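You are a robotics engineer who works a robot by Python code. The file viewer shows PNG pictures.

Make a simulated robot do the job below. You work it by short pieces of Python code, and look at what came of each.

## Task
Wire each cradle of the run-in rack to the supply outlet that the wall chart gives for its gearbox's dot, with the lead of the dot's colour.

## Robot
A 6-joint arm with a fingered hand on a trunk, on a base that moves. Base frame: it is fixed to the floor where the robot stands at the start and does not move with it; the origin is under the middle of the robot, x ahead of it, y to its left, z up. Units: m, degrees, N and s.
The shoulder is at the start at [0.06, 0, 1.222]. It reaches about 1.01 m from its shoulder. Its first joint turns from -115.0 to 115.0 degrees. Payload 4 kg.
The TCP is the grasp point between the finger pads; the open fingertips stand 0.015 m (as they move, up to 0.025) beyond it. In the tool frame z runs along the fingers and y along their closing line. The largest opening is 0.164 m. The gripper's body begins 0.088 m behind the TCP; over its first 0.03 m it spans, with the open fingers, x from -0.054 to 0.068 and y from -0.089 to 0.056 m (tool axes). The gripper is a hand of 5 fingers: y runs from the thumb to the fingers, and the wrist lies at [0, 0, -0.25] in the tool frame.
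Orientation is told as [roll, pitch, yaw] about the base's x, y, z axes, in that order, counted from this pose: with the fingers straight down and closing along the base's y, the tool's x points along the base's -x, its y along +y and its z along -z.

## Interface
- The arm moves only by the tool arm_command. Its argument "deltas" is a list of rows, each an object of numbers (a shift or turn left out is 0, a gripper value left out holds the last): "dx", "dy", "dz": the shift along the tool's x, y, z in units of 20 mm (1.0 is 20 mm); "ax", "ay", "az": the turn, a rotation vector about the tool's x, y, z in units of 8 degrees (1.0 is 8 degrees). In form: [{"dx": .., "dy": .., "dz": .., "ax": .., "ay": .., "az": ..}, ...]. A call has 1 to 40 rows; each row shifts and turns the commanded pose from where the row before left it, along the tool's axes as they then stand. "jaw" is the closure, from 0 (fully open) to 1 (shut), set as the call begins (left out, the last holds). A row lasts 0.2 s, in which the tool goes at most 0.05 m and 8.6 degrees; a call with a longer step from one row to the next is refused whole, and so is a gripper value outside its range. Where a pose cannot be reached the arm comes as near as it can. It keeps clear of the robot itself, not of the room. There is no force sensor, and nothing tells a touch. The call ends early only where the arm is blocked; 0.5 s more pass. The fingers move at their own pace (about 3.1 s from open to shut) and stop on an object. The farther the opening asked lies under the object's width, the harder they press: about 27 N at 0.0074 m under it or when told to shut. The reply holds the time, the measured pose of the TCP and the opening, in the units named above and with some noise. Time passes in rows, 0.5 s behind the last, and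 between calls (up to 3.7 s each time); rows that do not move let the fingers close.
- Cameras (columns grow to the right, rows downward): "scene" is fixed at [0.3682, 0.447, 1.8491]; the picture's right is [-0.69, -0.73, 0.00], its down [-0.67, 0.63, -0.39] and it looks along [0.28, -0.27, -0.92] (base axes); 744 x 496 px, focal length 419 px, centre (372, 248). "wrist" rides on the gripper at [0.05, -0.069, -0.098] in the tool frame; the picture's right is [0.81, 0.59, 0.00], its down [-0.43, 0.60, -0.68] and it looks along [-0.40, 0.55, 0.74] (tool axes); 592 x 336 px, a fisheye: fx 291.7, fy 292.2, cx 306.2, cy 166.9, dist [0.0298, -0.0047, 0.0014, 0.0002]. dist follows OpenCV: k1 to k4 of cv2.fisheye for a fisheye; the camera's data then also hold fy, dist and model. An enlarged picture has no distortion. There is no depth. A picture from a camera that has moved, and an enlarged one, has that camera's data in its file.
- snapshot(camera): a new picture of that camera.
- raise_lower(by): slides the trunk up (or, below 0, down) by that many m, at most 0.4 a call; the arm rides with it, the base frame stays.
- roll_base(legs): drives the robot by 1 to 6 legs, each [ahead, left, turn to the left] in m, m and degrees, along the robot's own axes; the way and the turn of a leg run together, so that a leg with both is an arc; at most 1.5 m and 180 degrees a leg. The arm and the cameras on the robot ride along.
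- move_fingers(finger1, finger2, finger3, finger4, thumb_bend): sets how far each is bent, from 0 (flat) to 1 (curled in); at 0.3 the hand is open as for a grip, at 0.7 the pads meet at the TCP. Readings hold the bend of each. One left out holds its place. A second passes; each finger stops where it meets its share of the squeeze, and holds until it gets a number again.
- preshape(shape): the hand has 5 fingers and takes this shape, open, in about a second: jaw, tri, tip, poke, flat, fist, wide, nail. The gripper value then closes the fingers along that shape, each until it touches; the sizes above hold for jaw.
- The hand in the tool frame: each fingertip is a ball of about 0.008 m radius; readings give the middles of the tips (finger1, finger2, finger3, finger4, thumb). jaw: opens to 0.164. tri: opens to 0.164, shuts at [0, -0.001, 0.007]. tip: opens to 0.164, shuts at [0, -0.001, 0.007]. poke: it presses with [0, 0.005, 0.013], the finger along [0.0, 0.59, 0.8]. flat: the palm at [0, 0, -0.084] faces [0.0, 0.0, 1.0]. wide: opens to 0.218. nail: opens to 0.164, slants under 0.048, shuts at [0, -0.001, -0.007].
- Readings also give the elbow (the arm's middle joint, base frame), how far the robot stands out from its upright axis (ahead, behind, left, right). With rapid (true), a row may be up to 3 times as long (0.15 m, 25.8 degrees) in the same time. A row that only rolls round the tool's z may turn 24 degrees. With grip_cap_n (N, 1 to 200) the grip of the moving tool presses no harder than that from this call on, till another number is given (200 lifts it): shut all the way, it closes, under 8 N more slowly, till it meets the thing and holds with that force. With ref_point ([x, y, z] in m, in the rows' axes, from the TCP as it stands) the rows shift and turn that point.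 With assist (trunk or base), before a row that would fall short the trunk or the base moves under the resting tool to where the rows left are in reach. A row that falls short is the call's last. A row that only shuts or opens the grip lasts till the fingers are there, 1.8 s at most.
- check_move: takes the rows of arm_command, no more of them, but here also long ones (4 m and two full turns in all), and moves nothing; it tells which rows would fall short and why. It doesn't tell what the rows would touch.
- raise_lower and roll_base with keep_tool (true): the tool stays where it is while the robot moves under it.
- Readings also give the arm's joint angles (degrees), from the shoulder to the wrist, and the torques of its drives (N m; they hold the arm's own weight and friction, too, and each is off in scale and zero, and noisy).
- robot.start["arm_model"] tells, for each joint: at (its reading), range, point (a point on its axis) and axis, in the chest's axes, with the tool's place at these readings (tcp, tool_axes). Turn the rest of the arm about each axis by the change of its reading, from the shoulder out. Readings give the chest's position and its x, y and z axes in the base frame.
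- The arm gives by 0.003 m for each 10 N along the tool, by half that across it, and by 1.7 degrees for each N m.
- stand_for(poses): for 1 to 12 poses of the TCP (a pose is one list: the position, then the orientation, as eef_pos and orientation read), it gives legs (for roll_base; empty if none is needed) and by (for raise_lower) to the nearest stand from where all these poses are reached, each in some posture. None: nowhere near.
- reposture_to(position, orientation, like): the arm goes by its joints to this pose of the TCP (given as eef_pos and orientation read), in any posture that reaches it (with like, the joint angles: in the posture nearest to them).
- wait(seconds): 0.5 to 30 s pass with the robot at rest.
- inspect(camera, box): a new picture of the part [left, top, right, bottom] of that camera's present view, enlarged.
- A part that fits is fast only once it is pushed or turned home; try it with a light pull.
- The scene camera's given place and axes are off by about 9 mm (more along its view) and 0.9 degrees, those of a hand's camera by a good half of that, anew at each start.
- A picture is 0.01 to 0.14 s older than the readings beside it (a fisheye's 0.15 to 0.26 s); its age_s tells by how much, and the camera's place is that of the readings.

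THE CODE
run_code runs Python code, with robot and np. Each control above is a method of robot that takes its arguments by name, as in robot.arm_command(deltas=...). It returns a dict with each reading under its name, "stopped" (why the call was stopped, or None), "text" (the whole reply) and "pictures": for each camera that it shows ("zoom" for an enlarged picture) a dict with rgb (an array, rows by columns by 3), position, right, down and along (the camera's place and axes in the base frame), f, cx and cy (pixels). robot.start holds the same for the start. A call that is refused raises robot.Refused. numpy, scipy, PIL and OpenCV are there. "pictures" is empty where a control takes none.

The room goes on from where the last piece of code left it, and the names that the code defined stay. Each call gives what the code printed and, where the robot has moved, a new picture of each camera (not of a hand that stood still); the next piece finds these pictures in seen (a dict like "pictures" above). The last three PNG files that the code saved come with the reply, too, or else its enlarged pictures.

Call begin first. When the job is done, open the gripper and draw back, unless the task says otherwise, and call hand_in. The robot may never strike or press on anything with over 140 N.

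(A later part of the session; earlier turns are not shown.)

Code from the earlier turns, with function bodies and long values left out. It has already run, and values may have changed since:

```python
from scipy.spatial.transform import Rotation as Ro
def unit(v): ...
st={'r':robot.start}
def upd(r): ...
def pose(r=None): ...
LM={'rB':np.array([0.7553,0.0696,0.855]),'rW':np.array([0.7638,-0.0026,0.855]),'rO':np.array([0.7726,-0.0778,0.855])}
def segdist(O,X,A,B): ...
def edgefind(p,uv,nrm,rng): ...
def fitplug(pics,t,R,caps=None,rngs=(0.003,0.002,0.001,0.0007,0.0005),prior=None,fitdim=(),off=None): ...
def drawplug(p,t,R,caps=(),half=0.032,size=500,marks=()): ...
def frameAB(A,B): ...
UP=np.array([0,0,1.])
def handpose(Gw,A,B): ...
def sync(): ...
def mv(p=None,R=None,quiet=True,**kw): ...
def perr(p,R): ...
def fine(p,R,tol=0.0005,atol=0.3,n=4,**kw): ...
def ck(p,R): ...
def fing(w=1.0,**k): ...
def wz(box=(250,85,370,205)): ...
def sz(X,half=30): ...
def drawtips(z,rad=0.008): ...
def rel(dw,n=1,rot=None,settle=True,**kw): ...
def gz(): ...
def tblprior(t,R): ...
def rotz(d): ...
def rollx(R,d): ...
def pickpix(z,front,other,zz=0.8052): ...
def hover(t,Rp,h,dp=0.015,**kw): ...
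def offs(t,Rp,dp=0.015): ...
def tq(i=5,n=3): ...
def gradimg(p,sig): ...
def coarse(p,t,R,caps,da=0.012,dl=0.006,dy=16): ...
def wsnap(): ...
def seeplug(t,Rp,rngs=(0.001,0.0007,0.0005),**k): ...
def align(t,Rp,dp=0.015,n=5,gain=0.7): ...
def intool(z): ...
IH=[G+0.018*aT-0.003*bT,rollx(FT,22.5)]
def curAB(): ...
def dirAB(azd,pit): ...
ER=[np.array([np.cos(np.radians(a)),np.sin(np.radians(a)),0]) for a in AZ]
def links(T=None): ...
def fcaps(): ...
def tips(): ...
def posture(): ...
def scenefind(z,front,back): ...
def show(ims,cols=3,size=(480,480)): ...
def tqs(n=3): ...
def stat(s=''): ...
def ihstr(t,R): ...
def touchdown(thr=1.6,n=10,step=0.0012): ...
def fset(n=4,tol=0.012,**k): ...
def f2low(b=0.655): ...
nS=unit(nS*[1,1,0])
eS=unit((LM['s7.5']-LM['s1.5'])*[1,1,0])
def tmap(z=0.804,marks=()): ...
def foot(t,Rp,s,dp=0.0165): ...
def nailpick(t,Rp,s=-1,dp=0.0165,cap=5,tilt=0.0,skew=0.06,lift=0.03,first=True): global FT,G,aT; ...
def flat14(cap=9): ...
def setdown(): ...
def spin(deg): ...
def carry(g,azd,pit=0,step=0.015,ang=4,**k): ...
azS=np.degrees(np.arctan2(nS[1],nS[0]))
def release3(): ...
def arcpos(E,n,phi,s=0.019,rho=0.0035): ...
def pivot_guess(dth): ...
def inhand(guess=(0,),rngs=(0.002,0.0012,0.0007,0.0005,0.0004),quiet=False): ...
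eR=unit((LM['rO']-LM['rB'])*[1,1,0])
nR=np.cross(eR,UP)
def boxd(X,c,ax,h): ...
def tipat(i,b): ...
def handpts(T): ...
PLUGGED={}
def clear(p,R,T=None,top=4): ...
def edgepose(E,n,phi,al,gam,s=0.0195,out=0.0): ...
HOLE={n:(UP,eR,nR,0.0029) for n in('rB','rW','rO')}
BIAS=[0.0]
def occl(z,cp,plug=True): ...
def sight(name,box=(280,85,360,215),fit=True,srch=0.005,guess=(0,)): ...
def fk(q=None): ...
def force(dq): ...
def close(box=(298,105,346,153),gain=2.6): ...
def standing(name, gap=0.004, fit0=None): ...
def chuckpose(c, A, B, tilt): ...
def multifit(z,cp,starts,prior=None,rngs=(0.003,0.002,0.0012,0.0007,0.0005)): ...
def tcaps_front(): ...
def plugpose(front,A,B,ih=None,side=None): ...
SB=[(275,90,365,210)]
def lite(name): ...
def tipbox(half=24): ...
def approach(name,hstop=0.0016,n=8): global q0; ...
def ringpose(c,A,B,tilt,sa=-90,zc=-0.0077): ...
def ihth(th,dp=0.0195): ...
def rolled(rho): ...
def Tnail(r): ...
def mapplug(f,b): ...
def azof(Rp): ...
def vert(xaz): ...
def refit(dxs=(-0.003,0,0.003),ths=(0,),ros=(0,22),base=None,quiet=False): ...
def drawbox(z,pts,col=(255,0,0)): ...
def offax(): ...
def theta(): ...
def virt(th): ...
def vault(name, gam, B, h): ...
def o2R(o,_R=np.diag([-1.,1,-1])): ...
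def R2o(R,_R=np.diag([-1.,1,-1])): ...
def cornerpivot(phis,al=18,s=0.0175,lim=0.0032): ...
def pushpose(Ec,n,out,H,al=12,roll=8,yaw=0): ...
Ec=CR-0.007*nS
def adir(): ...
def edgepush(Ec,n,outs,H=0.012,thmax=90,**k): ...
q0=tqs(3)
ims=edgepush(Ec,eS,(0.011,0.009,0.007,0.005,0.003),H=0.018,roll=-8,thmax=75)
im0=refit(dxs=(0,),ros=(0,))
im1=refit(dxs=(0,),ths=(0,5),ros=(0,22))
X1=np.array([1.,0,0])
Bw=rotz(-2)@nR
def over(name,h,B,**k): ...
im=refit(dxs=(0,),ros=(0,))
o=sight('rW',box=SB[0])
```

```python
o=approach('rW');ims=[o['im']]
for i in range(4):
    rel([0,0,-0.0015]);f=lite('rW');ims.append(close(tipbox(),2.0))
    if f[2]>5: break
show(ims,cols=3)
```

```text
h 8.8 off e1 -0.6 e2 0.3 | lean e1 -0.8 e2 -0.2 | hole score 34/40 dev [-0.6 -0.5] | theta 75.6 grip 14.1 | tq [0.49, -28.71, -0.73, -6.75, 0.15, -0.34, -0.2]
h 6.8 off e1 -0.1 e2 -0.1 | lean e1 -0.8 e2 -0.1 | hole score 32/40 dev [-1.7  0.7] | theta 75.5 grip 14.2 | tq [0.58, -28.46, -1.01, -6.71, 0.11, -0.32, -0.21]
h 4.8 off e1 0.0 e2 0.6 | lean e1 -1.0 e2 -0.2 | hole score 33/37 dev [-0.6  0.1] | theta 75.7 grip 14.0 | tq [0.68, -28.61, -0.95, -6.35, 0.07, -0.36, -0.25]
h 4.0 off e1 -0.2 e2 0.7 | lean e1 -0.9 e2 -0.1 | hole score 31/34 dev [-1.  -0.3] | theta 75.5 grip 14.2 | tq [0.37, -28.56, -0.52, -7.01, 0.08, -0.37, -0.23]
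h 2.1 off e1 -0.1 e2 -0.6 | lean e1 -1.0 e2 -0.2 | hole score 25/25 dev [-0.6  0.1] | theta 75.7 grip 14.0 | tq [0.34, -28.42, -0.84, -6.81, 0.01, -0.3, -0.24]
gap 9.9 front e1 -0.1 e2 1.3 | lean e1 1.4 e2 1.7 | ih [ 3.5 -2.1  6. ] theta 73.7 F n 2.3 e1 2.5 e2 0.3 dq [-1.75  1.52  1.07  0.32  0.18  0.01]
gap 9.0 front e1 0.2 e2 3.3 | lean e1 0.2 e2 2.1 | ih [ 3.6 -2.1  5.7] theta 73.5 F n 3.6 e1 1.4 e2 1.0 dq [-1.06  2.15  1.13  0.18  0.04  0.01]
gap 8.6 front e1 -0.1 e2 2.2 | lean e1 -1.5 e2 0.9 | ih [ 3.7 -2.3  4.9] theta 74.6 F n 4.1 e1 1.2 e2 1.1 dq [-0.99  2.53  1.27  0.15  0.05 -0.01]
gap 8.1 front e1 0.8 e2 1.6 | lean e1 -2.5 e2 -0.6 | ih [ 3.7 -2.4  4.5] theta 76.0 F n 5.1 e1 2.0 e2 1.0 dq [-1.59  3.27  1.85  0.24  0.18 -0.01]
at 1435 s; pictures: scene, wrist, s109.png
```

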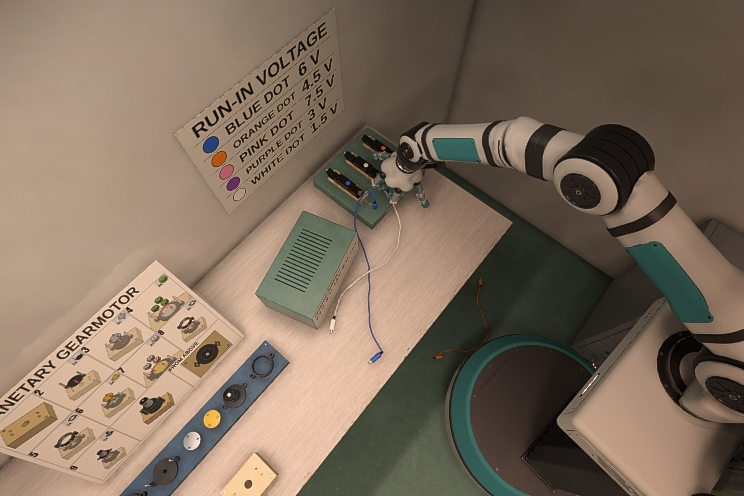

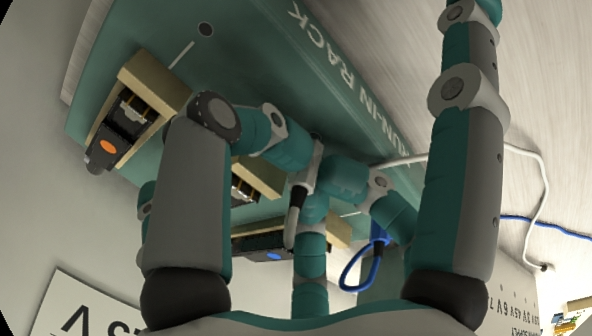

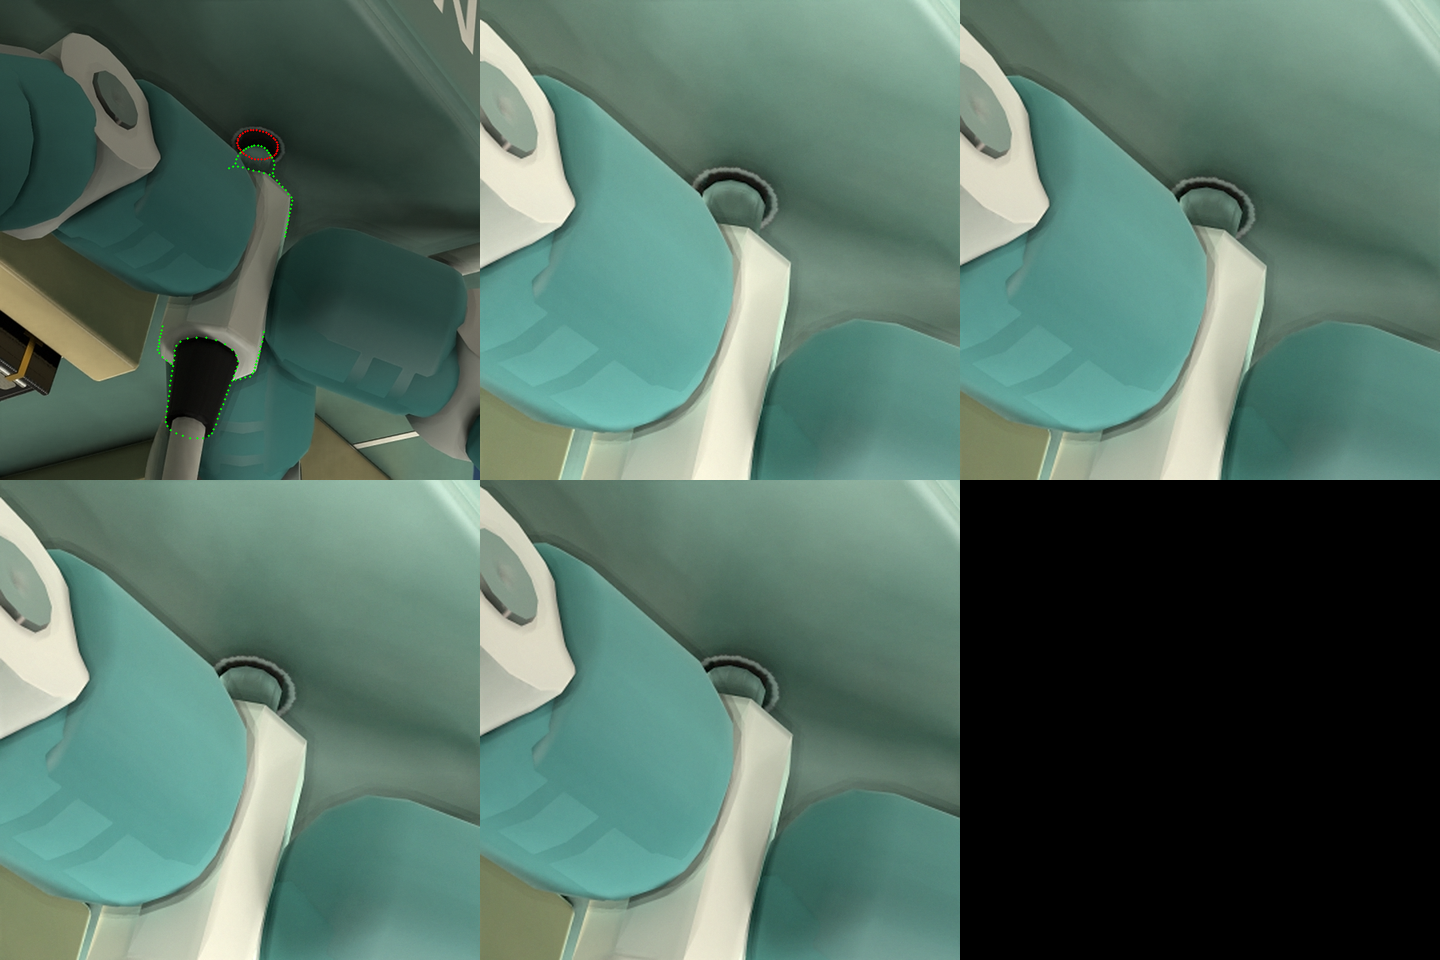

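```python
ims=[]
rel([0,0,0.0012]+0.0008*eR+0.0004*nR);f=lite('rW');ims.append(close(tipbox(16),2.0))
upd(robot.arm_command(deltas=[{}]*3,jaw=1.0,grip_cap_n=20));print(st['r']['opening'])
rel(0.0006*eR+0.0003*nR);f=lite('rW');ims.append(close(tipbox(16),2.0))
for i in range(2):
    rel([0,0,-0.0012]);f=lite('rW');ims.append(close(tipbox(16),2.0))
    if f[2]>5: break
show(ims,cols=4,size=(440,440))
```

```text
gap 6.6 front e1 0.2 e2 0.8 | lean e1 0.4 e2 2.3 | ih [ 3.3 -1.8  6.1] theta 73.1 F n 4.9 e1 2.2 e2 1.0 dq [-1.63  3.13  1.7   0.27  0.17  0.01]
0.0103
gap 6.6 front e1 0.5 e2 0.8 | lean e1 -1.2 e2 2.4 | ih [ 3.2 -1.6  6. ] theta 73.2 F n 4.8 e1 1.5 e2 1.8 dq [-1.11  2.71  1.34  0.22 -0.06  0.01]
gap 6.2 front e1 0.4 e2 0.8 | lean e1 -1.2 e2 2.0 | ih [ 3.  -1.5  6.1] theta 73.4 F n 6.0 e1 2.4 e2 1.7 dq [-1.8   3.69  1.92  0.3   0.09  0.03]
at 1443 s; pictures: scene, wrist, s110.png
```

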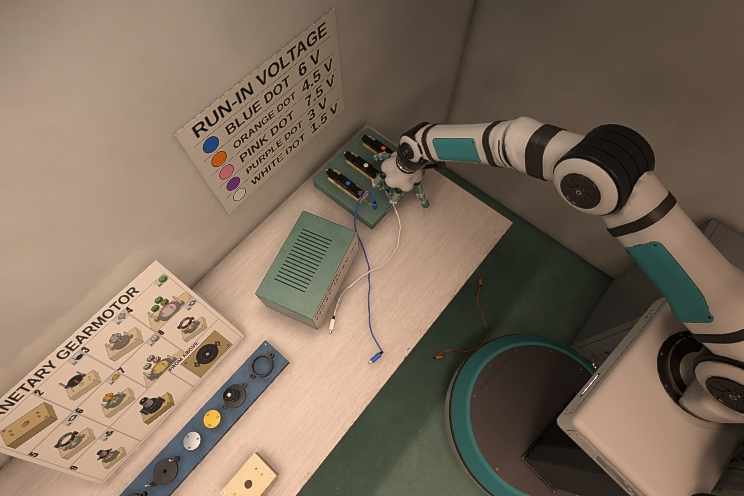

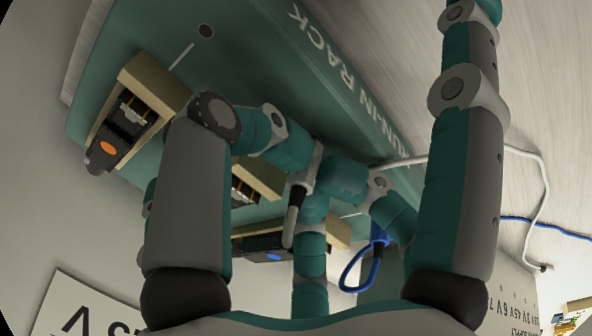

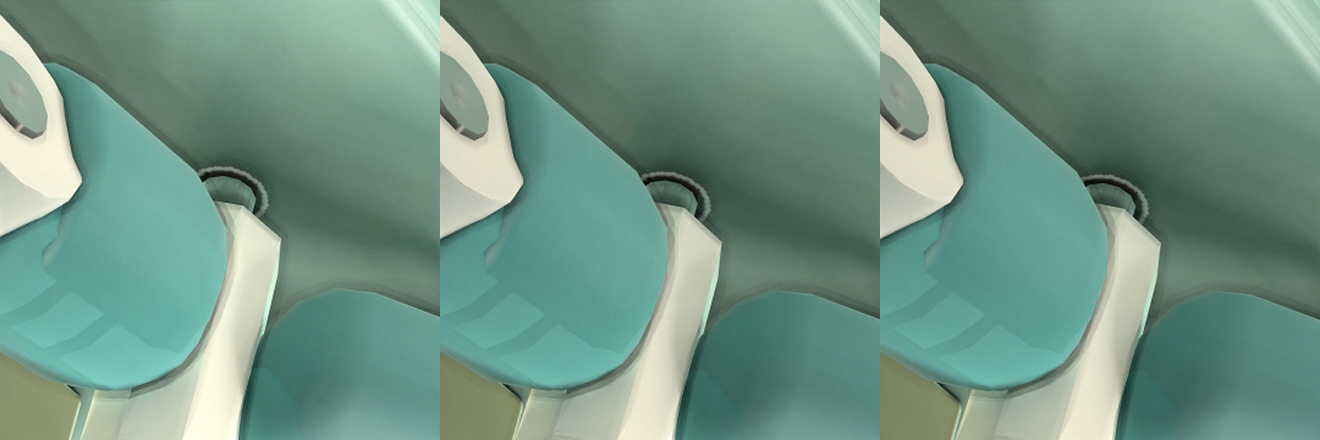

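```python
ims=[]
rel(0.001*eR+0.0003*nR);f=lite('rW');print(pose()[0])
upd(robot.arm_command(deltas=[{}]*3,jaw=1.0,grip_cap_n=27));print(st['r']['opening']);tips()
for i in range(5):
    rel([0,0,-0.0018]+np.clip(f@eR,-2,2)*0.0002*eR);f=lite('rW');print('   ',pose()[0],st['r']['opening']);ims.append(wz(SB[0])['rgb'])
    if f[2]>20 or IH[0][2]<0.003: break
show(ims,cols=5,size=(350,350));print(clear(*pose(),top=6))
```

```text
gap 6.7 front e1 0.0 e2 2.1 | lean e1 -2.4 e2 1.7 | ih [ 2.9 -1.3  6. ] theta 73.7 F n 4.6 e1 0.1 e2 0.9 dq [-0.12  2.82  1.68 -0.01  0.07 -0.  ]
[0.7785 0.0013 0.851 ]
0.01
bend [0.19, 0.75, 0.74, 0.27, 0.62] [[97.1, -30.9, 2.4], [5.9, 8.8, -9.1], [-7.4, 9.8, -7.6], [-88.1, -28.4, 4.9], [-0.1, -11.4, -7.5]]
gap 6.4 front e1 0.2 e2 2.2 | lean e1 -3.6 e2 0.9 | ih [ 2.6 -1.2  6. ] theta 74.3 F n 7.6 e1 -0.4 e2 1.7 dq [-0.05  4.67  2.28 -0.1   0.04  0.01]
    [0.7782 0.001  0.8506] 0.0101
gap 6.1 front e1 0.9 e2 0.2 | lean e1 -3.6 e2 1.9 | ih [ 2.7 -1.1  6. ] theta 73.3 F n 9.4 e1 0.4 e2 3.4 dq [-0.88  5.46  2.15  0.03 -0.2  -0.01]
    [0.7803 0.0005 0.8503] 0.0101
gap 5.3 front e1 0.6 e2 2.3 | lean e1 -4.0 e2 2.1 | ih [ 2.7 -1.   5.9] theta 72.8 F n 12.2 e1 -0.8 e2 4.0 dq [ 0.31  7.13  2.96 -0.09 -0.24  0.  ]
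    [0.7782 0.0004 0.8495] 0.0102
gap 1.5 front e1 -0.2 e2 2.5 | lean e1 -4.1 e2 1.5 | ih [ 2.5 -0.9  5.9] theta 73.5 F n 9.4 e1 -1.4 e2 3.0 dq [ 0.65  5.35  2.34 -0.21 -0.21 -0.01]
    [0.7777 0.0011 0.8456] 0.0103
gap 1.4 front e1 -0.1 e2 2.6 | lean e1 -3.6 e2 1.4 | ih [ 2.6 -1.1  5.7] theta 73.6 F n 12.6 e1 -0.2 e2 5.1 dq [-0.29  6.98  2.73 -0.01 -0.44  0.  ]
    [0.7778 0.0012 0.8453] 0.0103
[('f4-cradlerW', 1.8), ('th-rack', 5.5), ('f2-rack', 5.9), ('f1-table', 6.4), ('f3-rack', 9.3), ('f3-cradlerW', 9.5)]
at 1459 s; pictures: scene, wrist, s111.png
```

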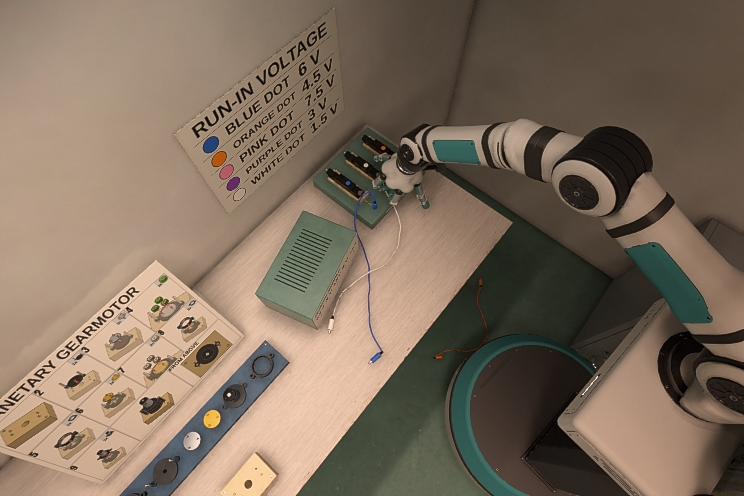

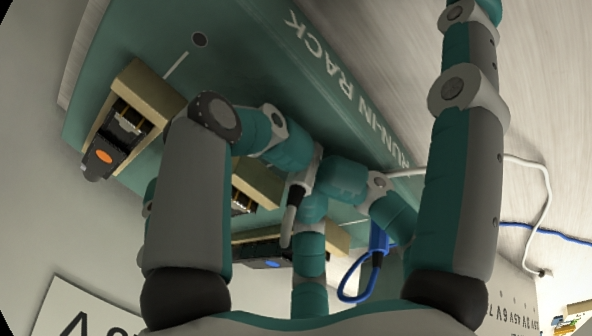

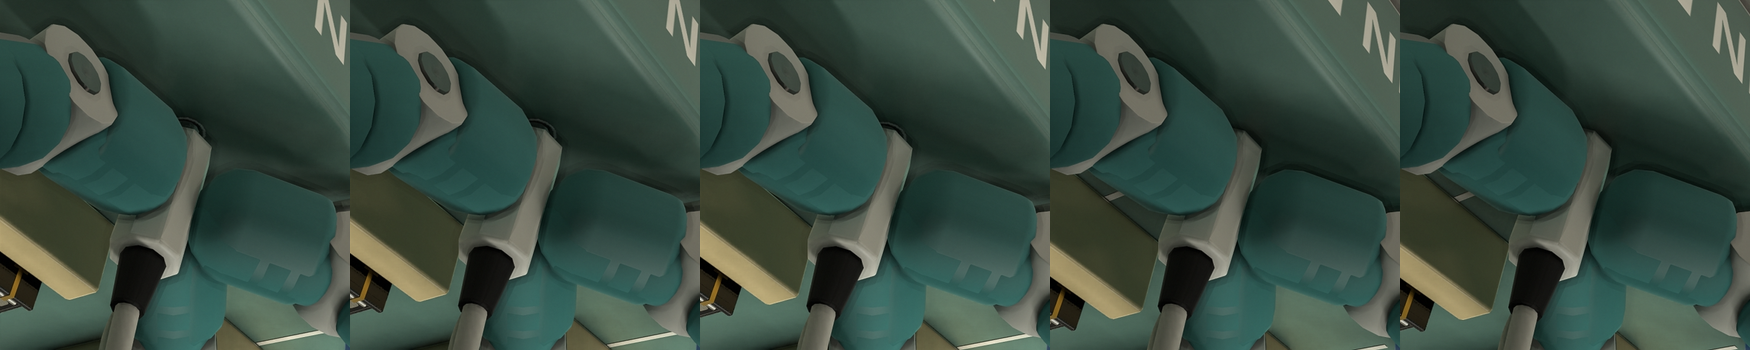

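```python
def axial(name,n=2):
    nn,e1,e2,_=HOLE[name];f=force(tqs(n)-q0);p=pose()[0];print('   pos %.1f'%((p-LM[name])@nn*1000),'F n %.1f e1 %.1f e2 %.1f'%(f@nn,f@e1,f@e2),st['r']['opening']);return f
ims=[]
for i in range(4):
    rel([0,0,-0.0018]+0.0005*nR);f=lite('rW');print('   ',pose()[0])
    if f[2]>18: break
ims.append(close(tipbox(16),2.0))
def unload(name,target=-4,n=12):
    nn=HOLE[name][0];f=axial(name)
    for i in range(n):
        if f@nn<target+0.8: break
        lat=f-(f@nn)*nn
        rel(nn*np.clip((f@nn-target)*0.00035,0.001,0.004)+np.clip(lat*0.00012,-0.0006,0.0006));f=axial(name)
    return f
f=unload('rW');lite('rW');ims.append(close(tipbox(16),2.0));show(ims,cols=2,size=(600,600))
```

```text
gap 1.4 front e1 -0.4 e2 1.4 | lean e1 -3.0 e2 0.5 | ih [ 2.3 -1.   5.7] theta 74.5 F n 15.8 e1 0.1 e2 3.1 dq [-0.31 10.07  4.76 -0.03  0.25  0.04]
    [0.7786 0.0015 0.8452]
gap 1.3 front e1 -0.4 e2 1.4 | lean e1 -2.6 e2 0.1 | ih [ 2.2 -1.   5.6] theta 74.8 F n 17.4 e1 0.2 e2 3.1 dq [-0.4  11.28  5.3  -0.05  0.36  0.  ]
    [0.7785 0.0016 0.8451]
gap 1.3 front e1 -0.4 e2 1.4 | lean e1 -2.5 e2 -0.1 | ih [ 2.2 -1.1  5.4] theta 75.0 F n 18.9 e1 0.2 e2 3.2 dq [-0.35 12.32  5.83 -0.05  0.44  0.01]
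    [0.7785 0.0016 0.8449]
   pos 7.9 F n 19.0 e1 0.2 e2 3.2 0.0111
   pos 8.0 F n 13.9 e1 -0.8 e2 0.2 0.0108
   pos 8.9 F n 6.2 e1 -0.4 e2 -2.2 0.0101
   pos 9.0 F n 1.3 e1 -1.8 e2 -1.4 0.0088
   pos 9.5 F n -2.1 e1 -1.6 e2 -1.9 0.0084
   pos 9.4 F n -4.9 e1 -0.7 e2 0.5 0.0078
gap 1.0 front e1 -0.2 e2 1.8 | lean e1 -2.7 e2 -2.2 | ih [ 1.6 -1.   7.4] theta 77.5 F n -4.9 e1 -0.6 e2 1.0 dq [ 0.08 -4.13 -2.08 -0.03 -0.57 -0.02]
at 1478 s; pictures: scene, wrist, s112.png
```

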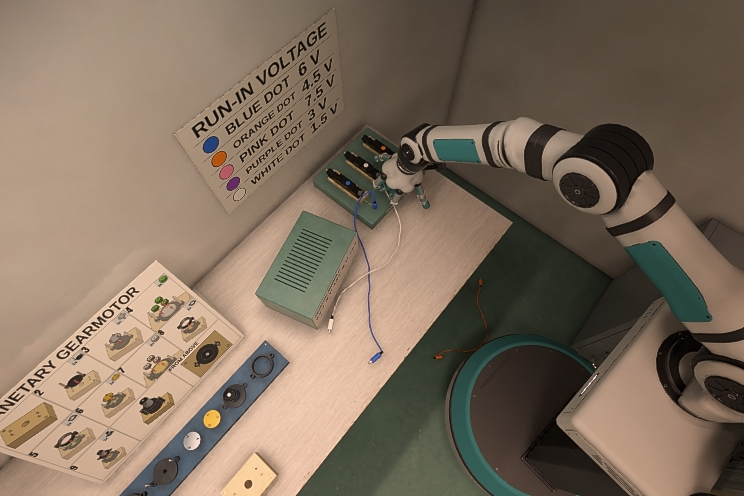

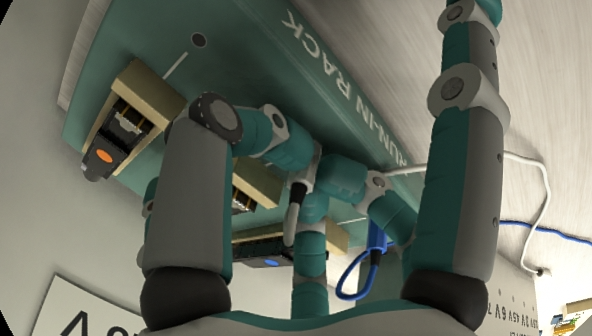

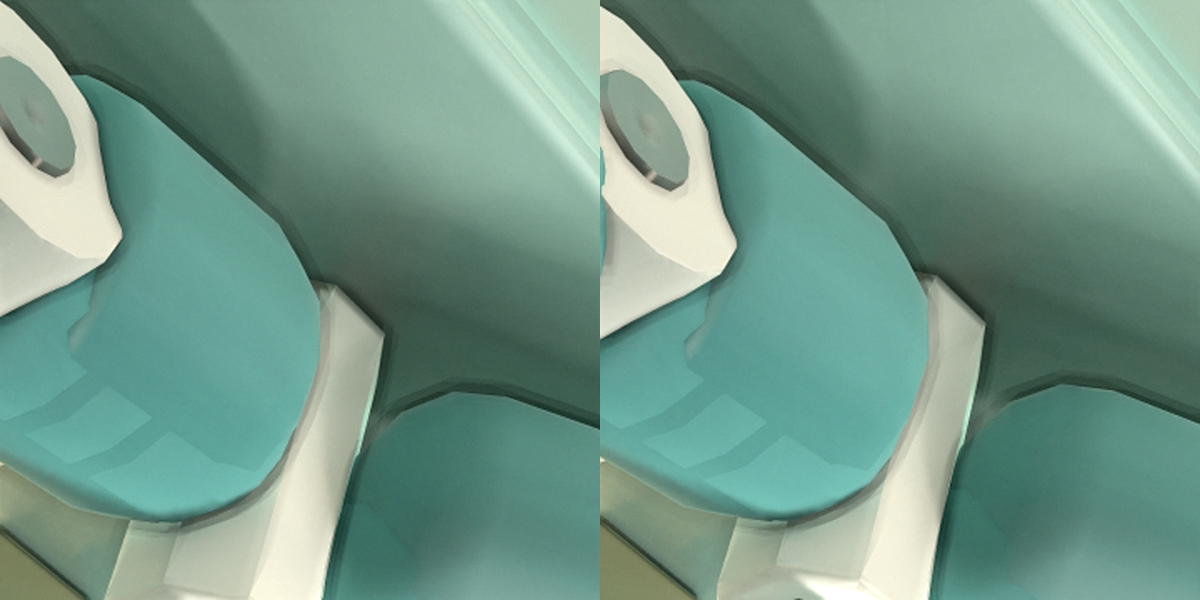

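```python
rel([0,0,-0.001]);axial('rW')
upd(robot.arm_command(deltas=[{}]*4,jaw=0.86,grip_cap_n=200));upd(robot.wait(seconds=0.5));tips();axial('rW');ims=[wz((230,80,410,260))['rgb']]
PLUGGED['rW']=(LM['rW']+BIAS[0]*UP,UP)
for i in range(3):
    rel([0,0,0.015],3);axial('rW',1)
    if i==0: upd(robot.arm_command(deltas=[{}]*3,jaw=0.8))
    ims.append(wz((230,60,410,240))['rgb'])
rel([0,0,0.04],4);show(ims,cols=4,size=(440,440))
```

```text
pos 9.4 F n -2.7 e1 -0.4 e2 1.9 0.0078
bend [0.0, 0.71, 0.71, 0.0, 0.58] [[112.7, -36.8, -10.5], [11.1, 15.0, -7.3], [-11.2, 16.2, -6.8], [-111.5, -36.6, -11.1], [-0.8, -19.7, -7.7]]
   pos 11.7 F n 0.5 e1 -0.0 e2 0.3 0.0229
   pos 25.2 F n 0.3 e1 0.0 e2 0.2 0.0228
   pos 40.2 F n -0.5 e1 -0.3 e2 -0.0 0.0322
   pos 55.2 F n 0.3 e1 0.2 e2 0.3 0.0324
at 1492 s; pictures: scene, wrist, s113.png
```

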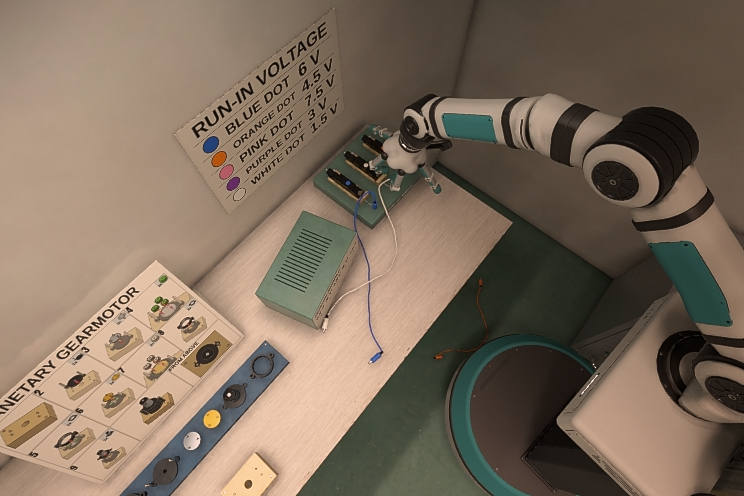

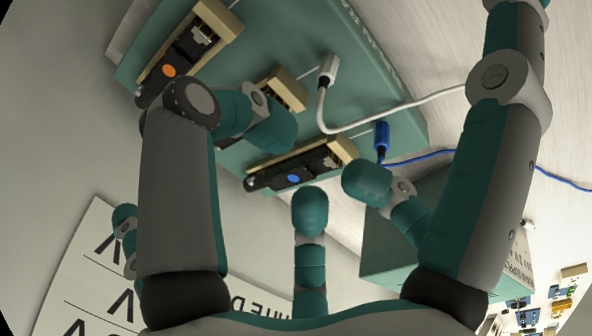

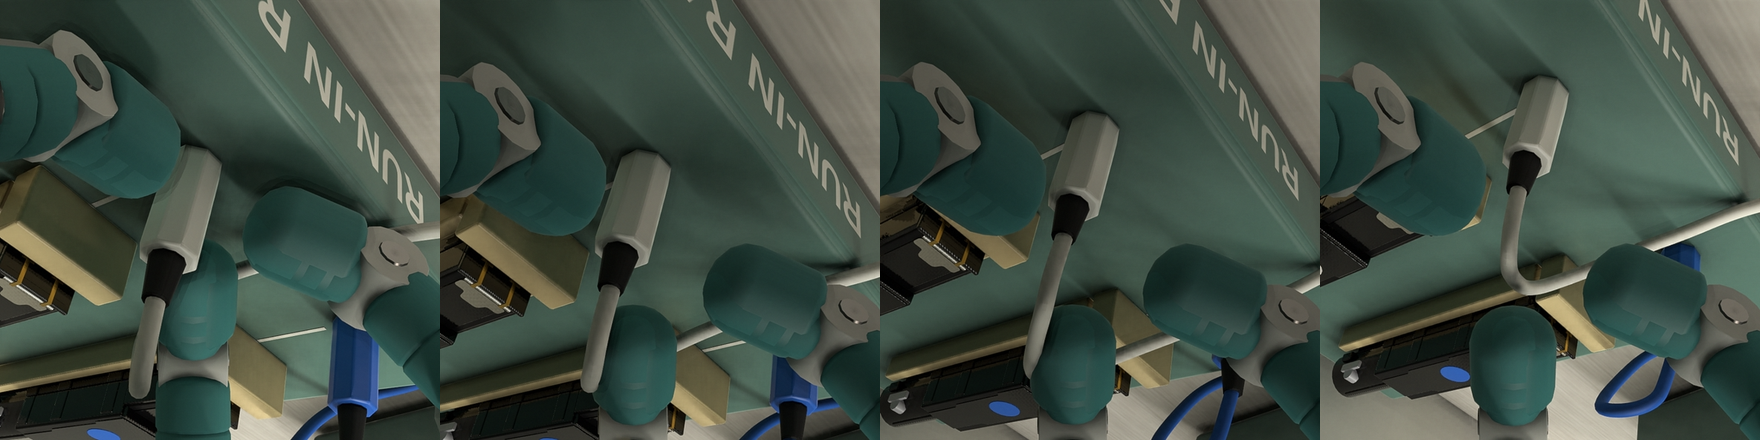

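```python
carry([0.66,-0.16,1.0],170,0);tmap()
```

```text
at 1497 s; pictures: scene, wrist, s114.png
```

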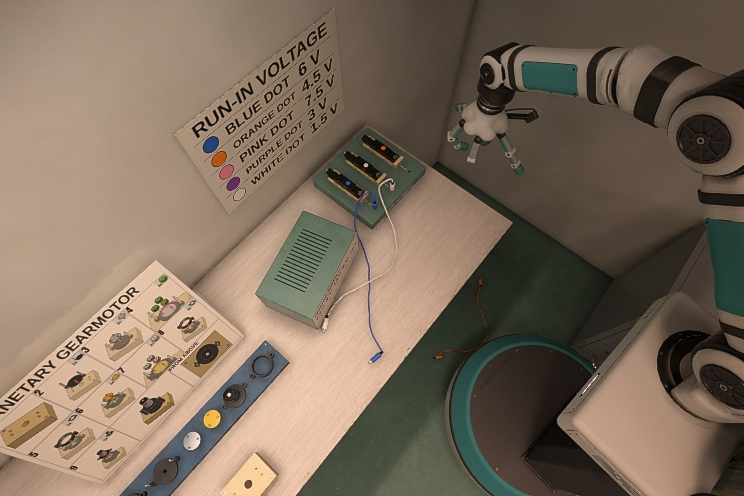

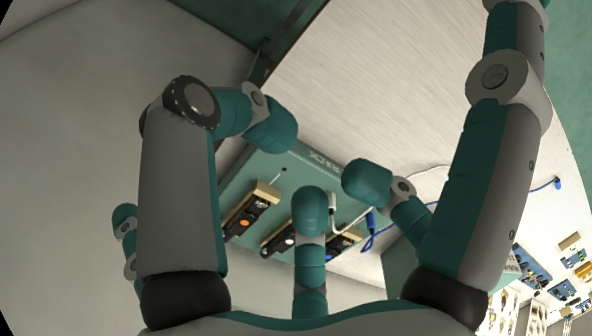

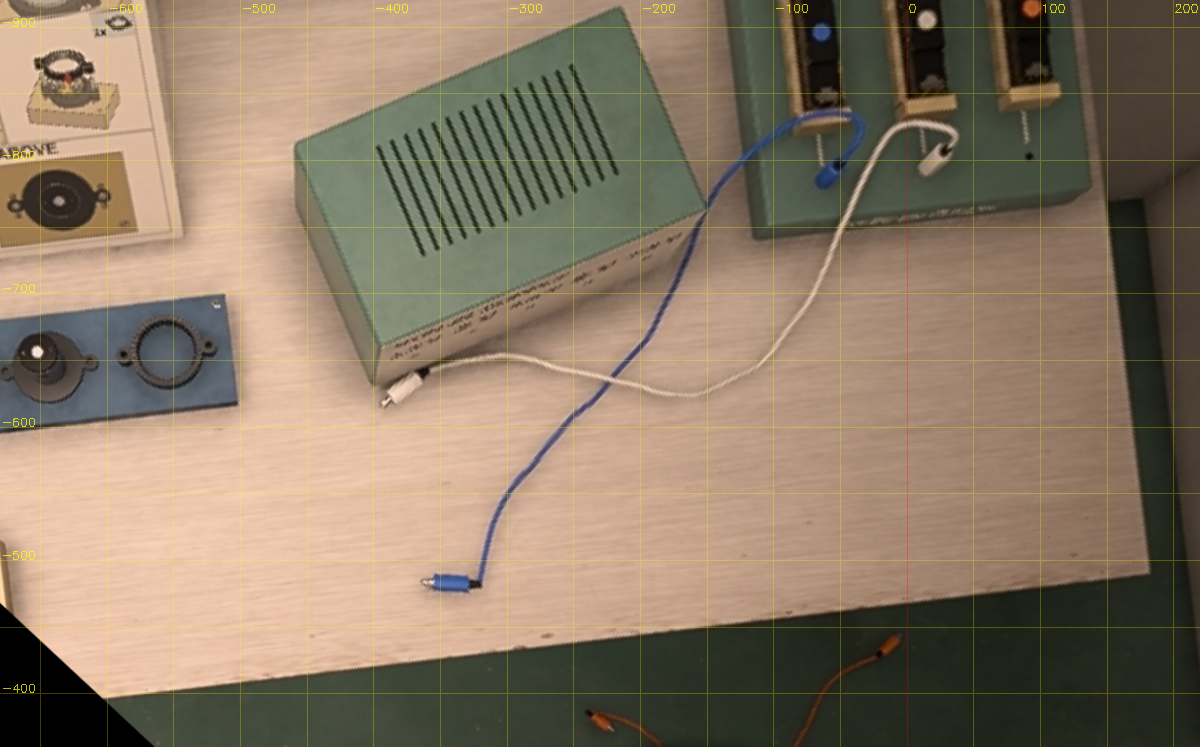

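```python
def supR(e,w,r):
    # hand axis: e deg downward, w deg to the left of the outlet axis; r: thumb leans right by r from the top
    az=np.radians(azS+180+w);z=np.array([np.cos(az)*np.cos(np.radians(e)),np.sin(az)*np.cos(np.radians(e)),-np.sin(np.radians(e))])
    u=unit(UP-z*(UP@z));th=Ro.from_rotvec(z*np.radians(r)).apply(u);y=-th;return np.array([np.cross(y,z),y,z]).T
print('thumb',supR(20,0,12)@ER[4],'right',eS,'x',supR(20,0,0)[:,0])
Tflat=np.array([[.110,-.036,-.0095],[.0065,.009,-.008],[-.0072,.010,-.0078],[-.110,-.036,-.0095],[0,-.0118,-.008]])
Tcreep=Tflat.copy();Tcreep[0]=[.097,-.031,.002];Tcreep[3]=[-.095,-.031,.003]
Gc=np.array([0,-0.0008,-0.0078])
def supclear(name,e,w,r,dp=0.016,T=Tflat,top=3):
    R=supR(e,w,r);p=LM[name]+dp*nS-R@Gc;return clear(p,R,T,top),R.T@-nS
keep=dict(PLUGGED)
for name,others in (('s1.5',[]),('s6',['s1.5']),('s4.5',['s1.5','s6']),('s4.5',['s1.5']),('s6',['s1.5','s4.5'])):
    PLUGGED.clear();PLUGGED.update(keep);PLUGGED.update({k:(LM[k],nS) for k in others});res=[]
    for e in range(16,44,4):
        for w in range(-24,25,6):
            for r in (-60,-48,-36,-24,-12,12,24,36,48,60):
                c,a=supclear(name,e,w,r);res.append((c[0][1],e,w,r,c,np.round(a,2)))
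    res.sort(key=lambda x:-x[0]);print(name,others)
    for sg in (1,-1):
        for x in [x for x in res if x[3]*sg>0][:3]: print('  ',x[1:])
PLUGGED.clear();PLUGGED.update(keep)
```

```text
thumb [ 0.3891 -0.0614  0.9192] right [ 0.3889 -0.9213 -0.    ] x [ 0.3889 -0.9213 -0.    ]
s1.5 []
   (24, -24, 24, [('f2-table', 3.9), ('th-supply', 4.1), ('f3-supply', 4.2)], array([-0.52, -0.17,  0.83]))
   (28, -18, 36, [('th-supply', 3.9), ('f3-supply', 4.4), ('f2-table', 6.5)], array([-0.51, -0.18,  0.84]))
   (24, -18, 36, [('f2-table', 2.9), ('f3-supply', 4.1), ('th-supply', 4.9)], array([-0.48, -0.13,  0.87]))
   (28, 18, -36, [('th-supply', 3.9), ('f2-supply', 4.7), ('f3-table', 6.0)], array([ 0.51, -0.18,  0.84]))
   (24, 12, -36, [('f3-table', 2.3), ('th-supply', 3.5), ('f2-supply', 5.7)], array([ 0.4 , -0.2 ,  0.89]))
   (24, 18, -36, [('f3-table', 2.3), ('f2-supply', 4.3), ('th-supply', 4.9)], array([ 0.48, -0.13,  0.87]))
s6 ['s1.5']
   (28, -18, 36, [('th-supply', 4.0), ('f3-supply', 4.4), ('f2-table', 6.4)], array([-0.51, -0.18,  0.84]))
   (24, -18, 36, [('f2-table', 2.8), ('f3-supply', 4.1), ('th-supply', 4.9)], array([-0.48, -0.13,  0.87]))
   (24, -12, 36, [('f2-table', 2.8), ('th-supply', 3.5), ('f3-supply', 5.4)], array([-0.4 , -0.2 ,  0.89]))
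   (28, 18, -36, [('th-supply', 4.0), ('f2-supply', 4.8), ('f3-table', 5.9)], array([ 0.51, -0.18,  0.84]))
   (36, 24, -36, [('f2-supply', 2.4), ('th-supply', 3.0), ('f1-supply', 6.5)], array([ 0.64, -0.2 ,  0.74]))
   (32, 18, -36, [('th-supply', 2.3), ('f2-supply', 5.0), ('f3-table', 9.8)], array([ 0.55, -0.23,  0.81]))
s4.5 ['s1.5', 's6']
   (28, -18, 36, [('th-supply', 4.0), ('f3-supply', 4.4), ('f2-table', 6.5)], array([-0.51, -0.18,  0.84]))
   (24, -18, 36, [('f2-table', 2.8), ('f3-supply', 4.1), ('th-supply', 4.9)], array([-0.48, -0.13,  0.87]))
   (24, -12, 36, [('f2-table', 2.8), ('th-supply', 3.6), ('f3-supply', 5.5)], array([-0.4 , -0.2 ,  0.89]))
   (24, 12, -24, [('f1-supply', 0.3), ('f2-plugs6', 0.6), ('th-supply', 1.0)], array([ 0.35, -0.28,  0.89]))
   (20, 6, -24, [('f3-table', -0.2), ('f1-supply', 1.4), ('th-supply', 1.5)], array([ 0.23, -0.27,  0.93]))
   (20, 12, -24, [('f3-table', -0.2), ('f1-supply', 0.9), ('f2-plugs6', 2.4)], array([ 0.33, -0.22,  0.92]))
s4.5 ['s1.5']
   (28, -18, 36, [('th-supply', 4.0), ('f3-supply', 4.4), ('f2-table', 6.5)], array([-0.51, -0.18,  0.84]))
   (24, -18, 36, [('f2-table', 2.8), ('f3-supply', 4.1), ('th-supply', 4.9)], array([-0.48, -0.13,  0.87]))
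   (24, -12, 36, [('f2-table', 2.8), ('th-supply', 3.6), ('f3-supply', 5.5)], array([-0.4 , -0.2 ,  0.89]))
   (28, 18, -36, [('th-supply', 4.0), ('f2-supply', 4.8), ('f3-table', 5.9)], array([ 0.51, -0.18,  0.84]))
   (32, 18, -36, [('th-supply', 2.4), ('f2-supply', 5.0), ('f3-table', 9.8)], array([ 0.55, -0.23,  0.81]))
   (36, 24, -36, [('f2-supply', 2.4), ('th-supply', 3.1), ('f1-supply', 6.5)], array([ 0.64, -0.2 ,  0.74]))
s6 ['s1.5', 's4.5']
   (16, 6, 12, [('f2-table', 0.5), ('th-supply', 0.9), ('f4-supply', 2.6)], array([ 0.05, -0.29,  0.96]))
   (16, 12, 12, [('th-supply', 0.3), ('f2-table', 0.5), ('f2-supply', 8.4)], array([ 0.15, -0.31,  0.94]))
   (20, -12, 24, [('f2-table', 0.3), ('f4-supply', 0.9), ('f3-plugs4.5', 2.8)], array([-0.33, -0.22,  0.92]))
   (28, 18, -36, [('th-supply', 4.0), ('f2-supply', 4.8), ('f3-table', 5.9)], array([ 0.51, -0.18,  0.84]))
   (36, 24, -36, [('f2-supply', 2.4), ('th-supply', 3.0), ('f1-supply', 6.5)], array([ 0.64, -0.2 ,  0.74]))
   (32, 18, -36, [('th-supply', 2.3), ('f2-supply', 5.0), ('f3-table', 9.8)], array([ 0.55, -0.23,  0.81]))
at 1497 s; pictures: none, as the robot has not moved
```

```python
t,Rp=mapplug((393,397),(420,376));print(t,azof(Rp))
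upd(robot.arm_command(deltas=[{}]*4,jaw=0.7,grip_cap_n=200));fset(5,finger3=0.35);tips();T3=(np.array(st['r']['fingertips'][2])+tipat(2,0.35))/2
Rk=vert(149);c=t-0.012*Rp[:,0]+0.012*nS;c[2]=0.85
mv([0.56,0.1,1.0],Rk);p=c-Rk@T3;mv([p[0],p[1],0.98],Rk);mv(p,Rk);upd(robot.wait(seconds=0.5));print(clear(*pose()))
t,Rp,im=seeplug(t,Rp,da=0.008,dl=0.006,dy=10);print(t,azof(Rp),'from face',(t-LM['s1.5'])@nS,(t-0.026*Rp[:,0]-LM['s1.5'])@nS,'along',(t-LM['s1.5'])@eS);show([im],cols=1,size=(600,600))
```

```text
[0.6222 0.3853 0.8052] 127.87498365109829
bend [0.0, 0.62, 0.35, 0.0, 0.48] [[112.7, -36.8, -10.5], [18.8, 26.5, -6.9], [-46.5, 63.6, 6.1], [-111.5, -36.6, -11.1], [-0.1, -33.3, -6.2]]
[('f3-supply', 10.9), ('f3-table', 39.3), ('th-table', 51.8), ('f2-table', 52.4)]
[0.6188 0.387  0.8059] 127.3033645860952 from face 0.01367085969620143 0.007198020377403635 along -0.020850159898448465
at 1508 s; pictures: scene, wrist, s115.png
```

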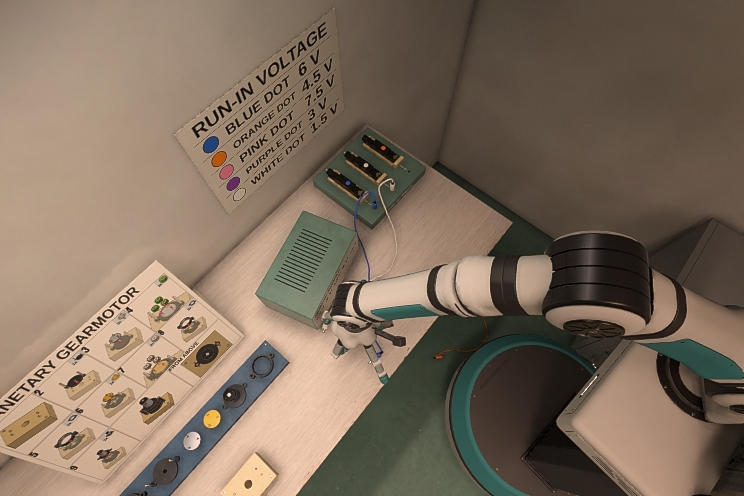

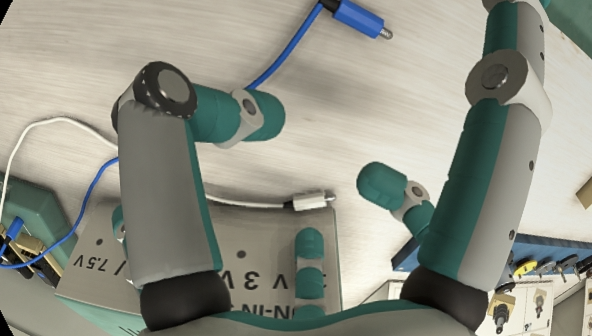

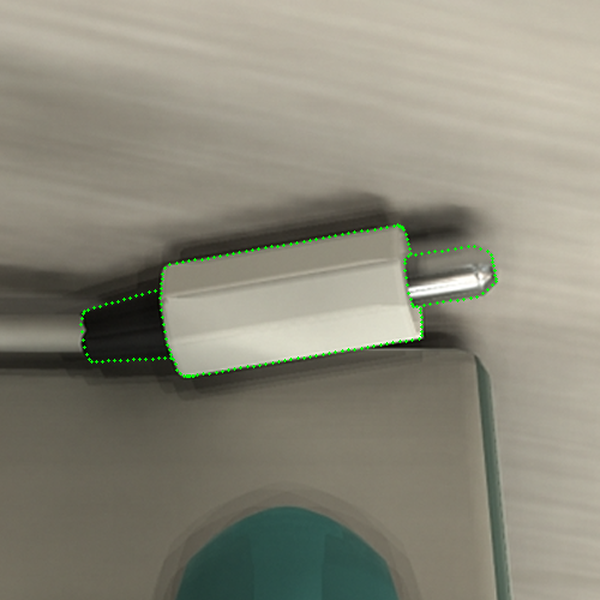

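```python
def rake(al,out,z=0.8098,step=0.004):
    c=LM['s4.5']+al*eS+out*nS;c[2]=z;mv(c-Rk@T3,Rk,step=step);upd(robot.wait(seconds=0.5))
rake(0.004,0.0135,0.85,0.01);rake(0.004,0.0135,0.82);print(clear(*pose()));q0=tqs(2);ims=[wz((220,130,420,330))['rgb']]
rake(0.004,0.0135,0.8098,0.002);print(np.round(force(tqs(2)-q0),1))
for al,out in ((-0.004,0.035),(-0.02,0.05),(-0.04,0.06)):
    rake(al,out);print(np.round(force(tqs(1)-q0),1));ims.append(wz((220,130,420,330))['rgb'])
show(ims,cols=4,size=(440,440))
```

```text
[('f3-supply', 0.5), ('f3-table', 7.7), ('th-table', 20.8), ('f2-table', 21.5)]
[-0.1 -0.1 -0.1]
[0.  0.2 0.8]
[-0.1  0.1  1.6]
[0.  0.1 3.1]
at 1526 s; pictures: scene, wrist, s116.png
```

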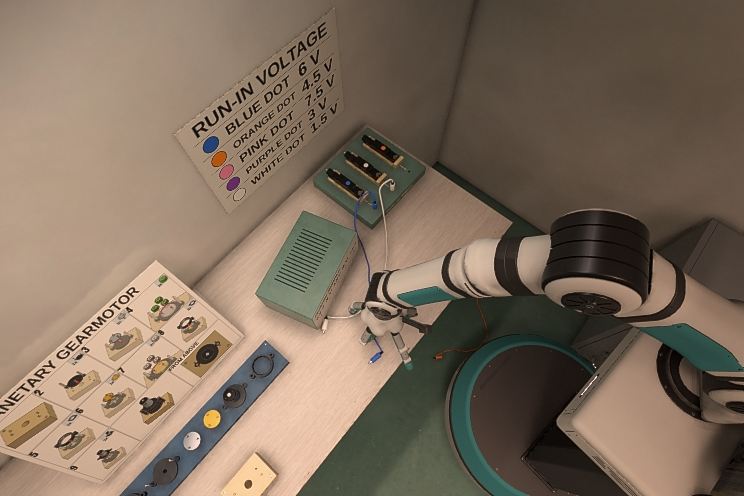

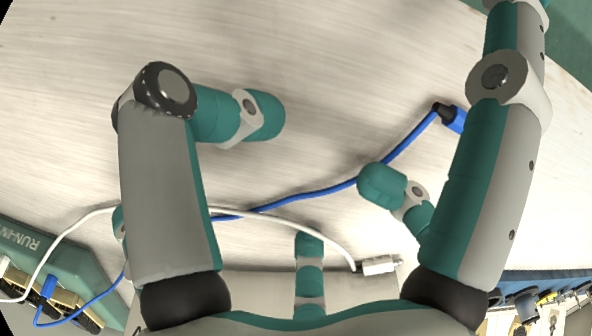

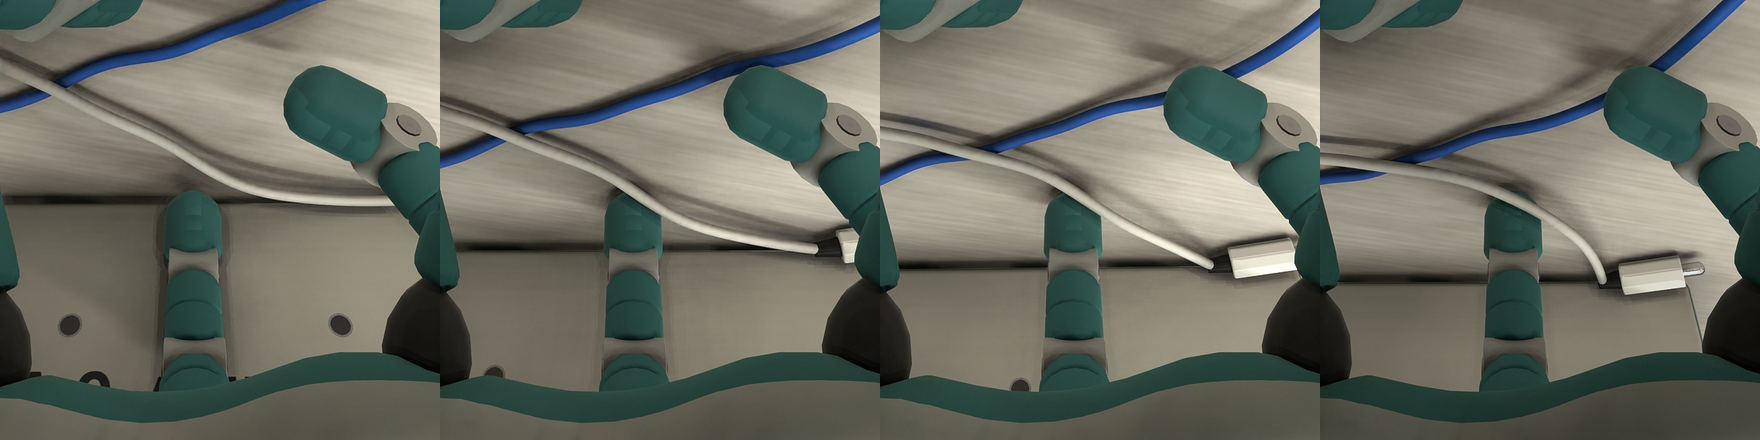

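```python
ims=[]
for al,out in ((-0.045,0.08),(-0.05,0.10),(-0.05,0.115)):
    rake(al,out);print(np.round(force(tqs(1)-q0),1));ims.append(wz((220,130,420,330))['rgb'])
show(ims,cols=3)
```

```text
[ 0.2 -0.4  3.8]
[-0.   0.1  4.8]
[-0.  -0.1  6. ]
at 1533 s; pictures: scene, wrist, s117.png
```

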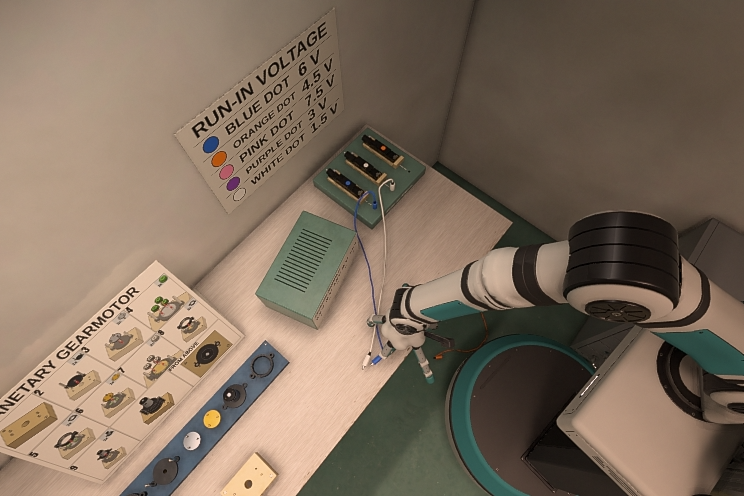

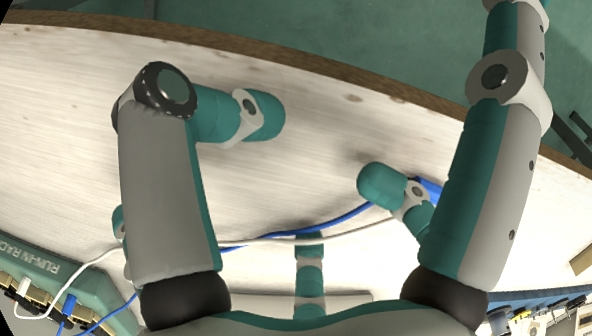

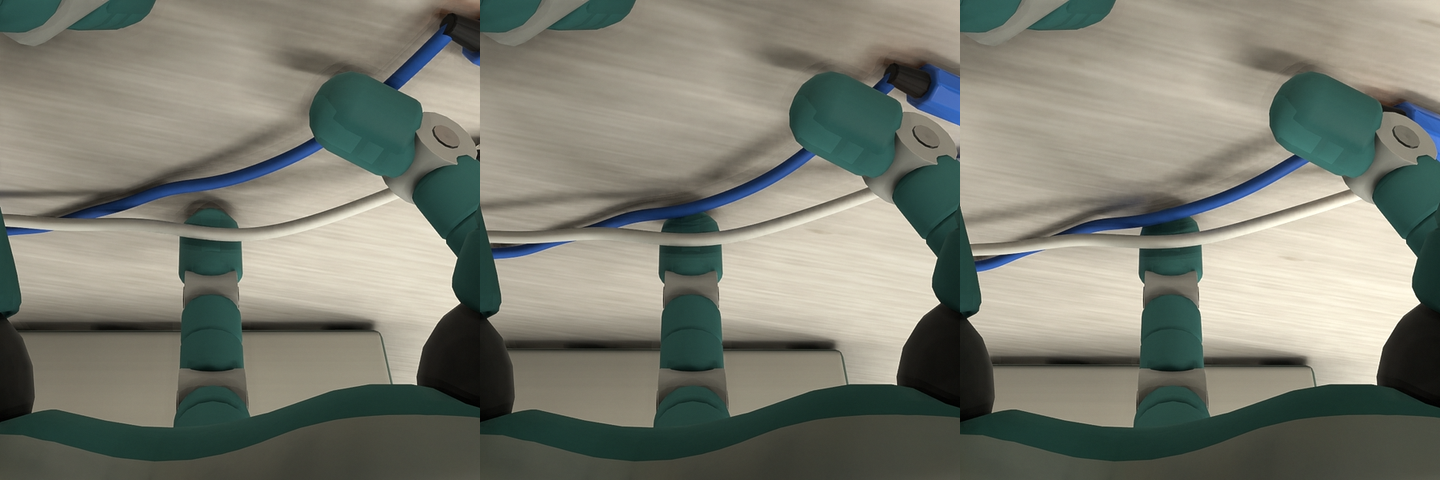

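```python
rake(-0.05,0.06);rel([0,0,0.08],5);carry([0.62,-0.16,1.0],120,0);tmap()
```

```text
at 1546 s; pictures: scene, wrist, s118.png
```

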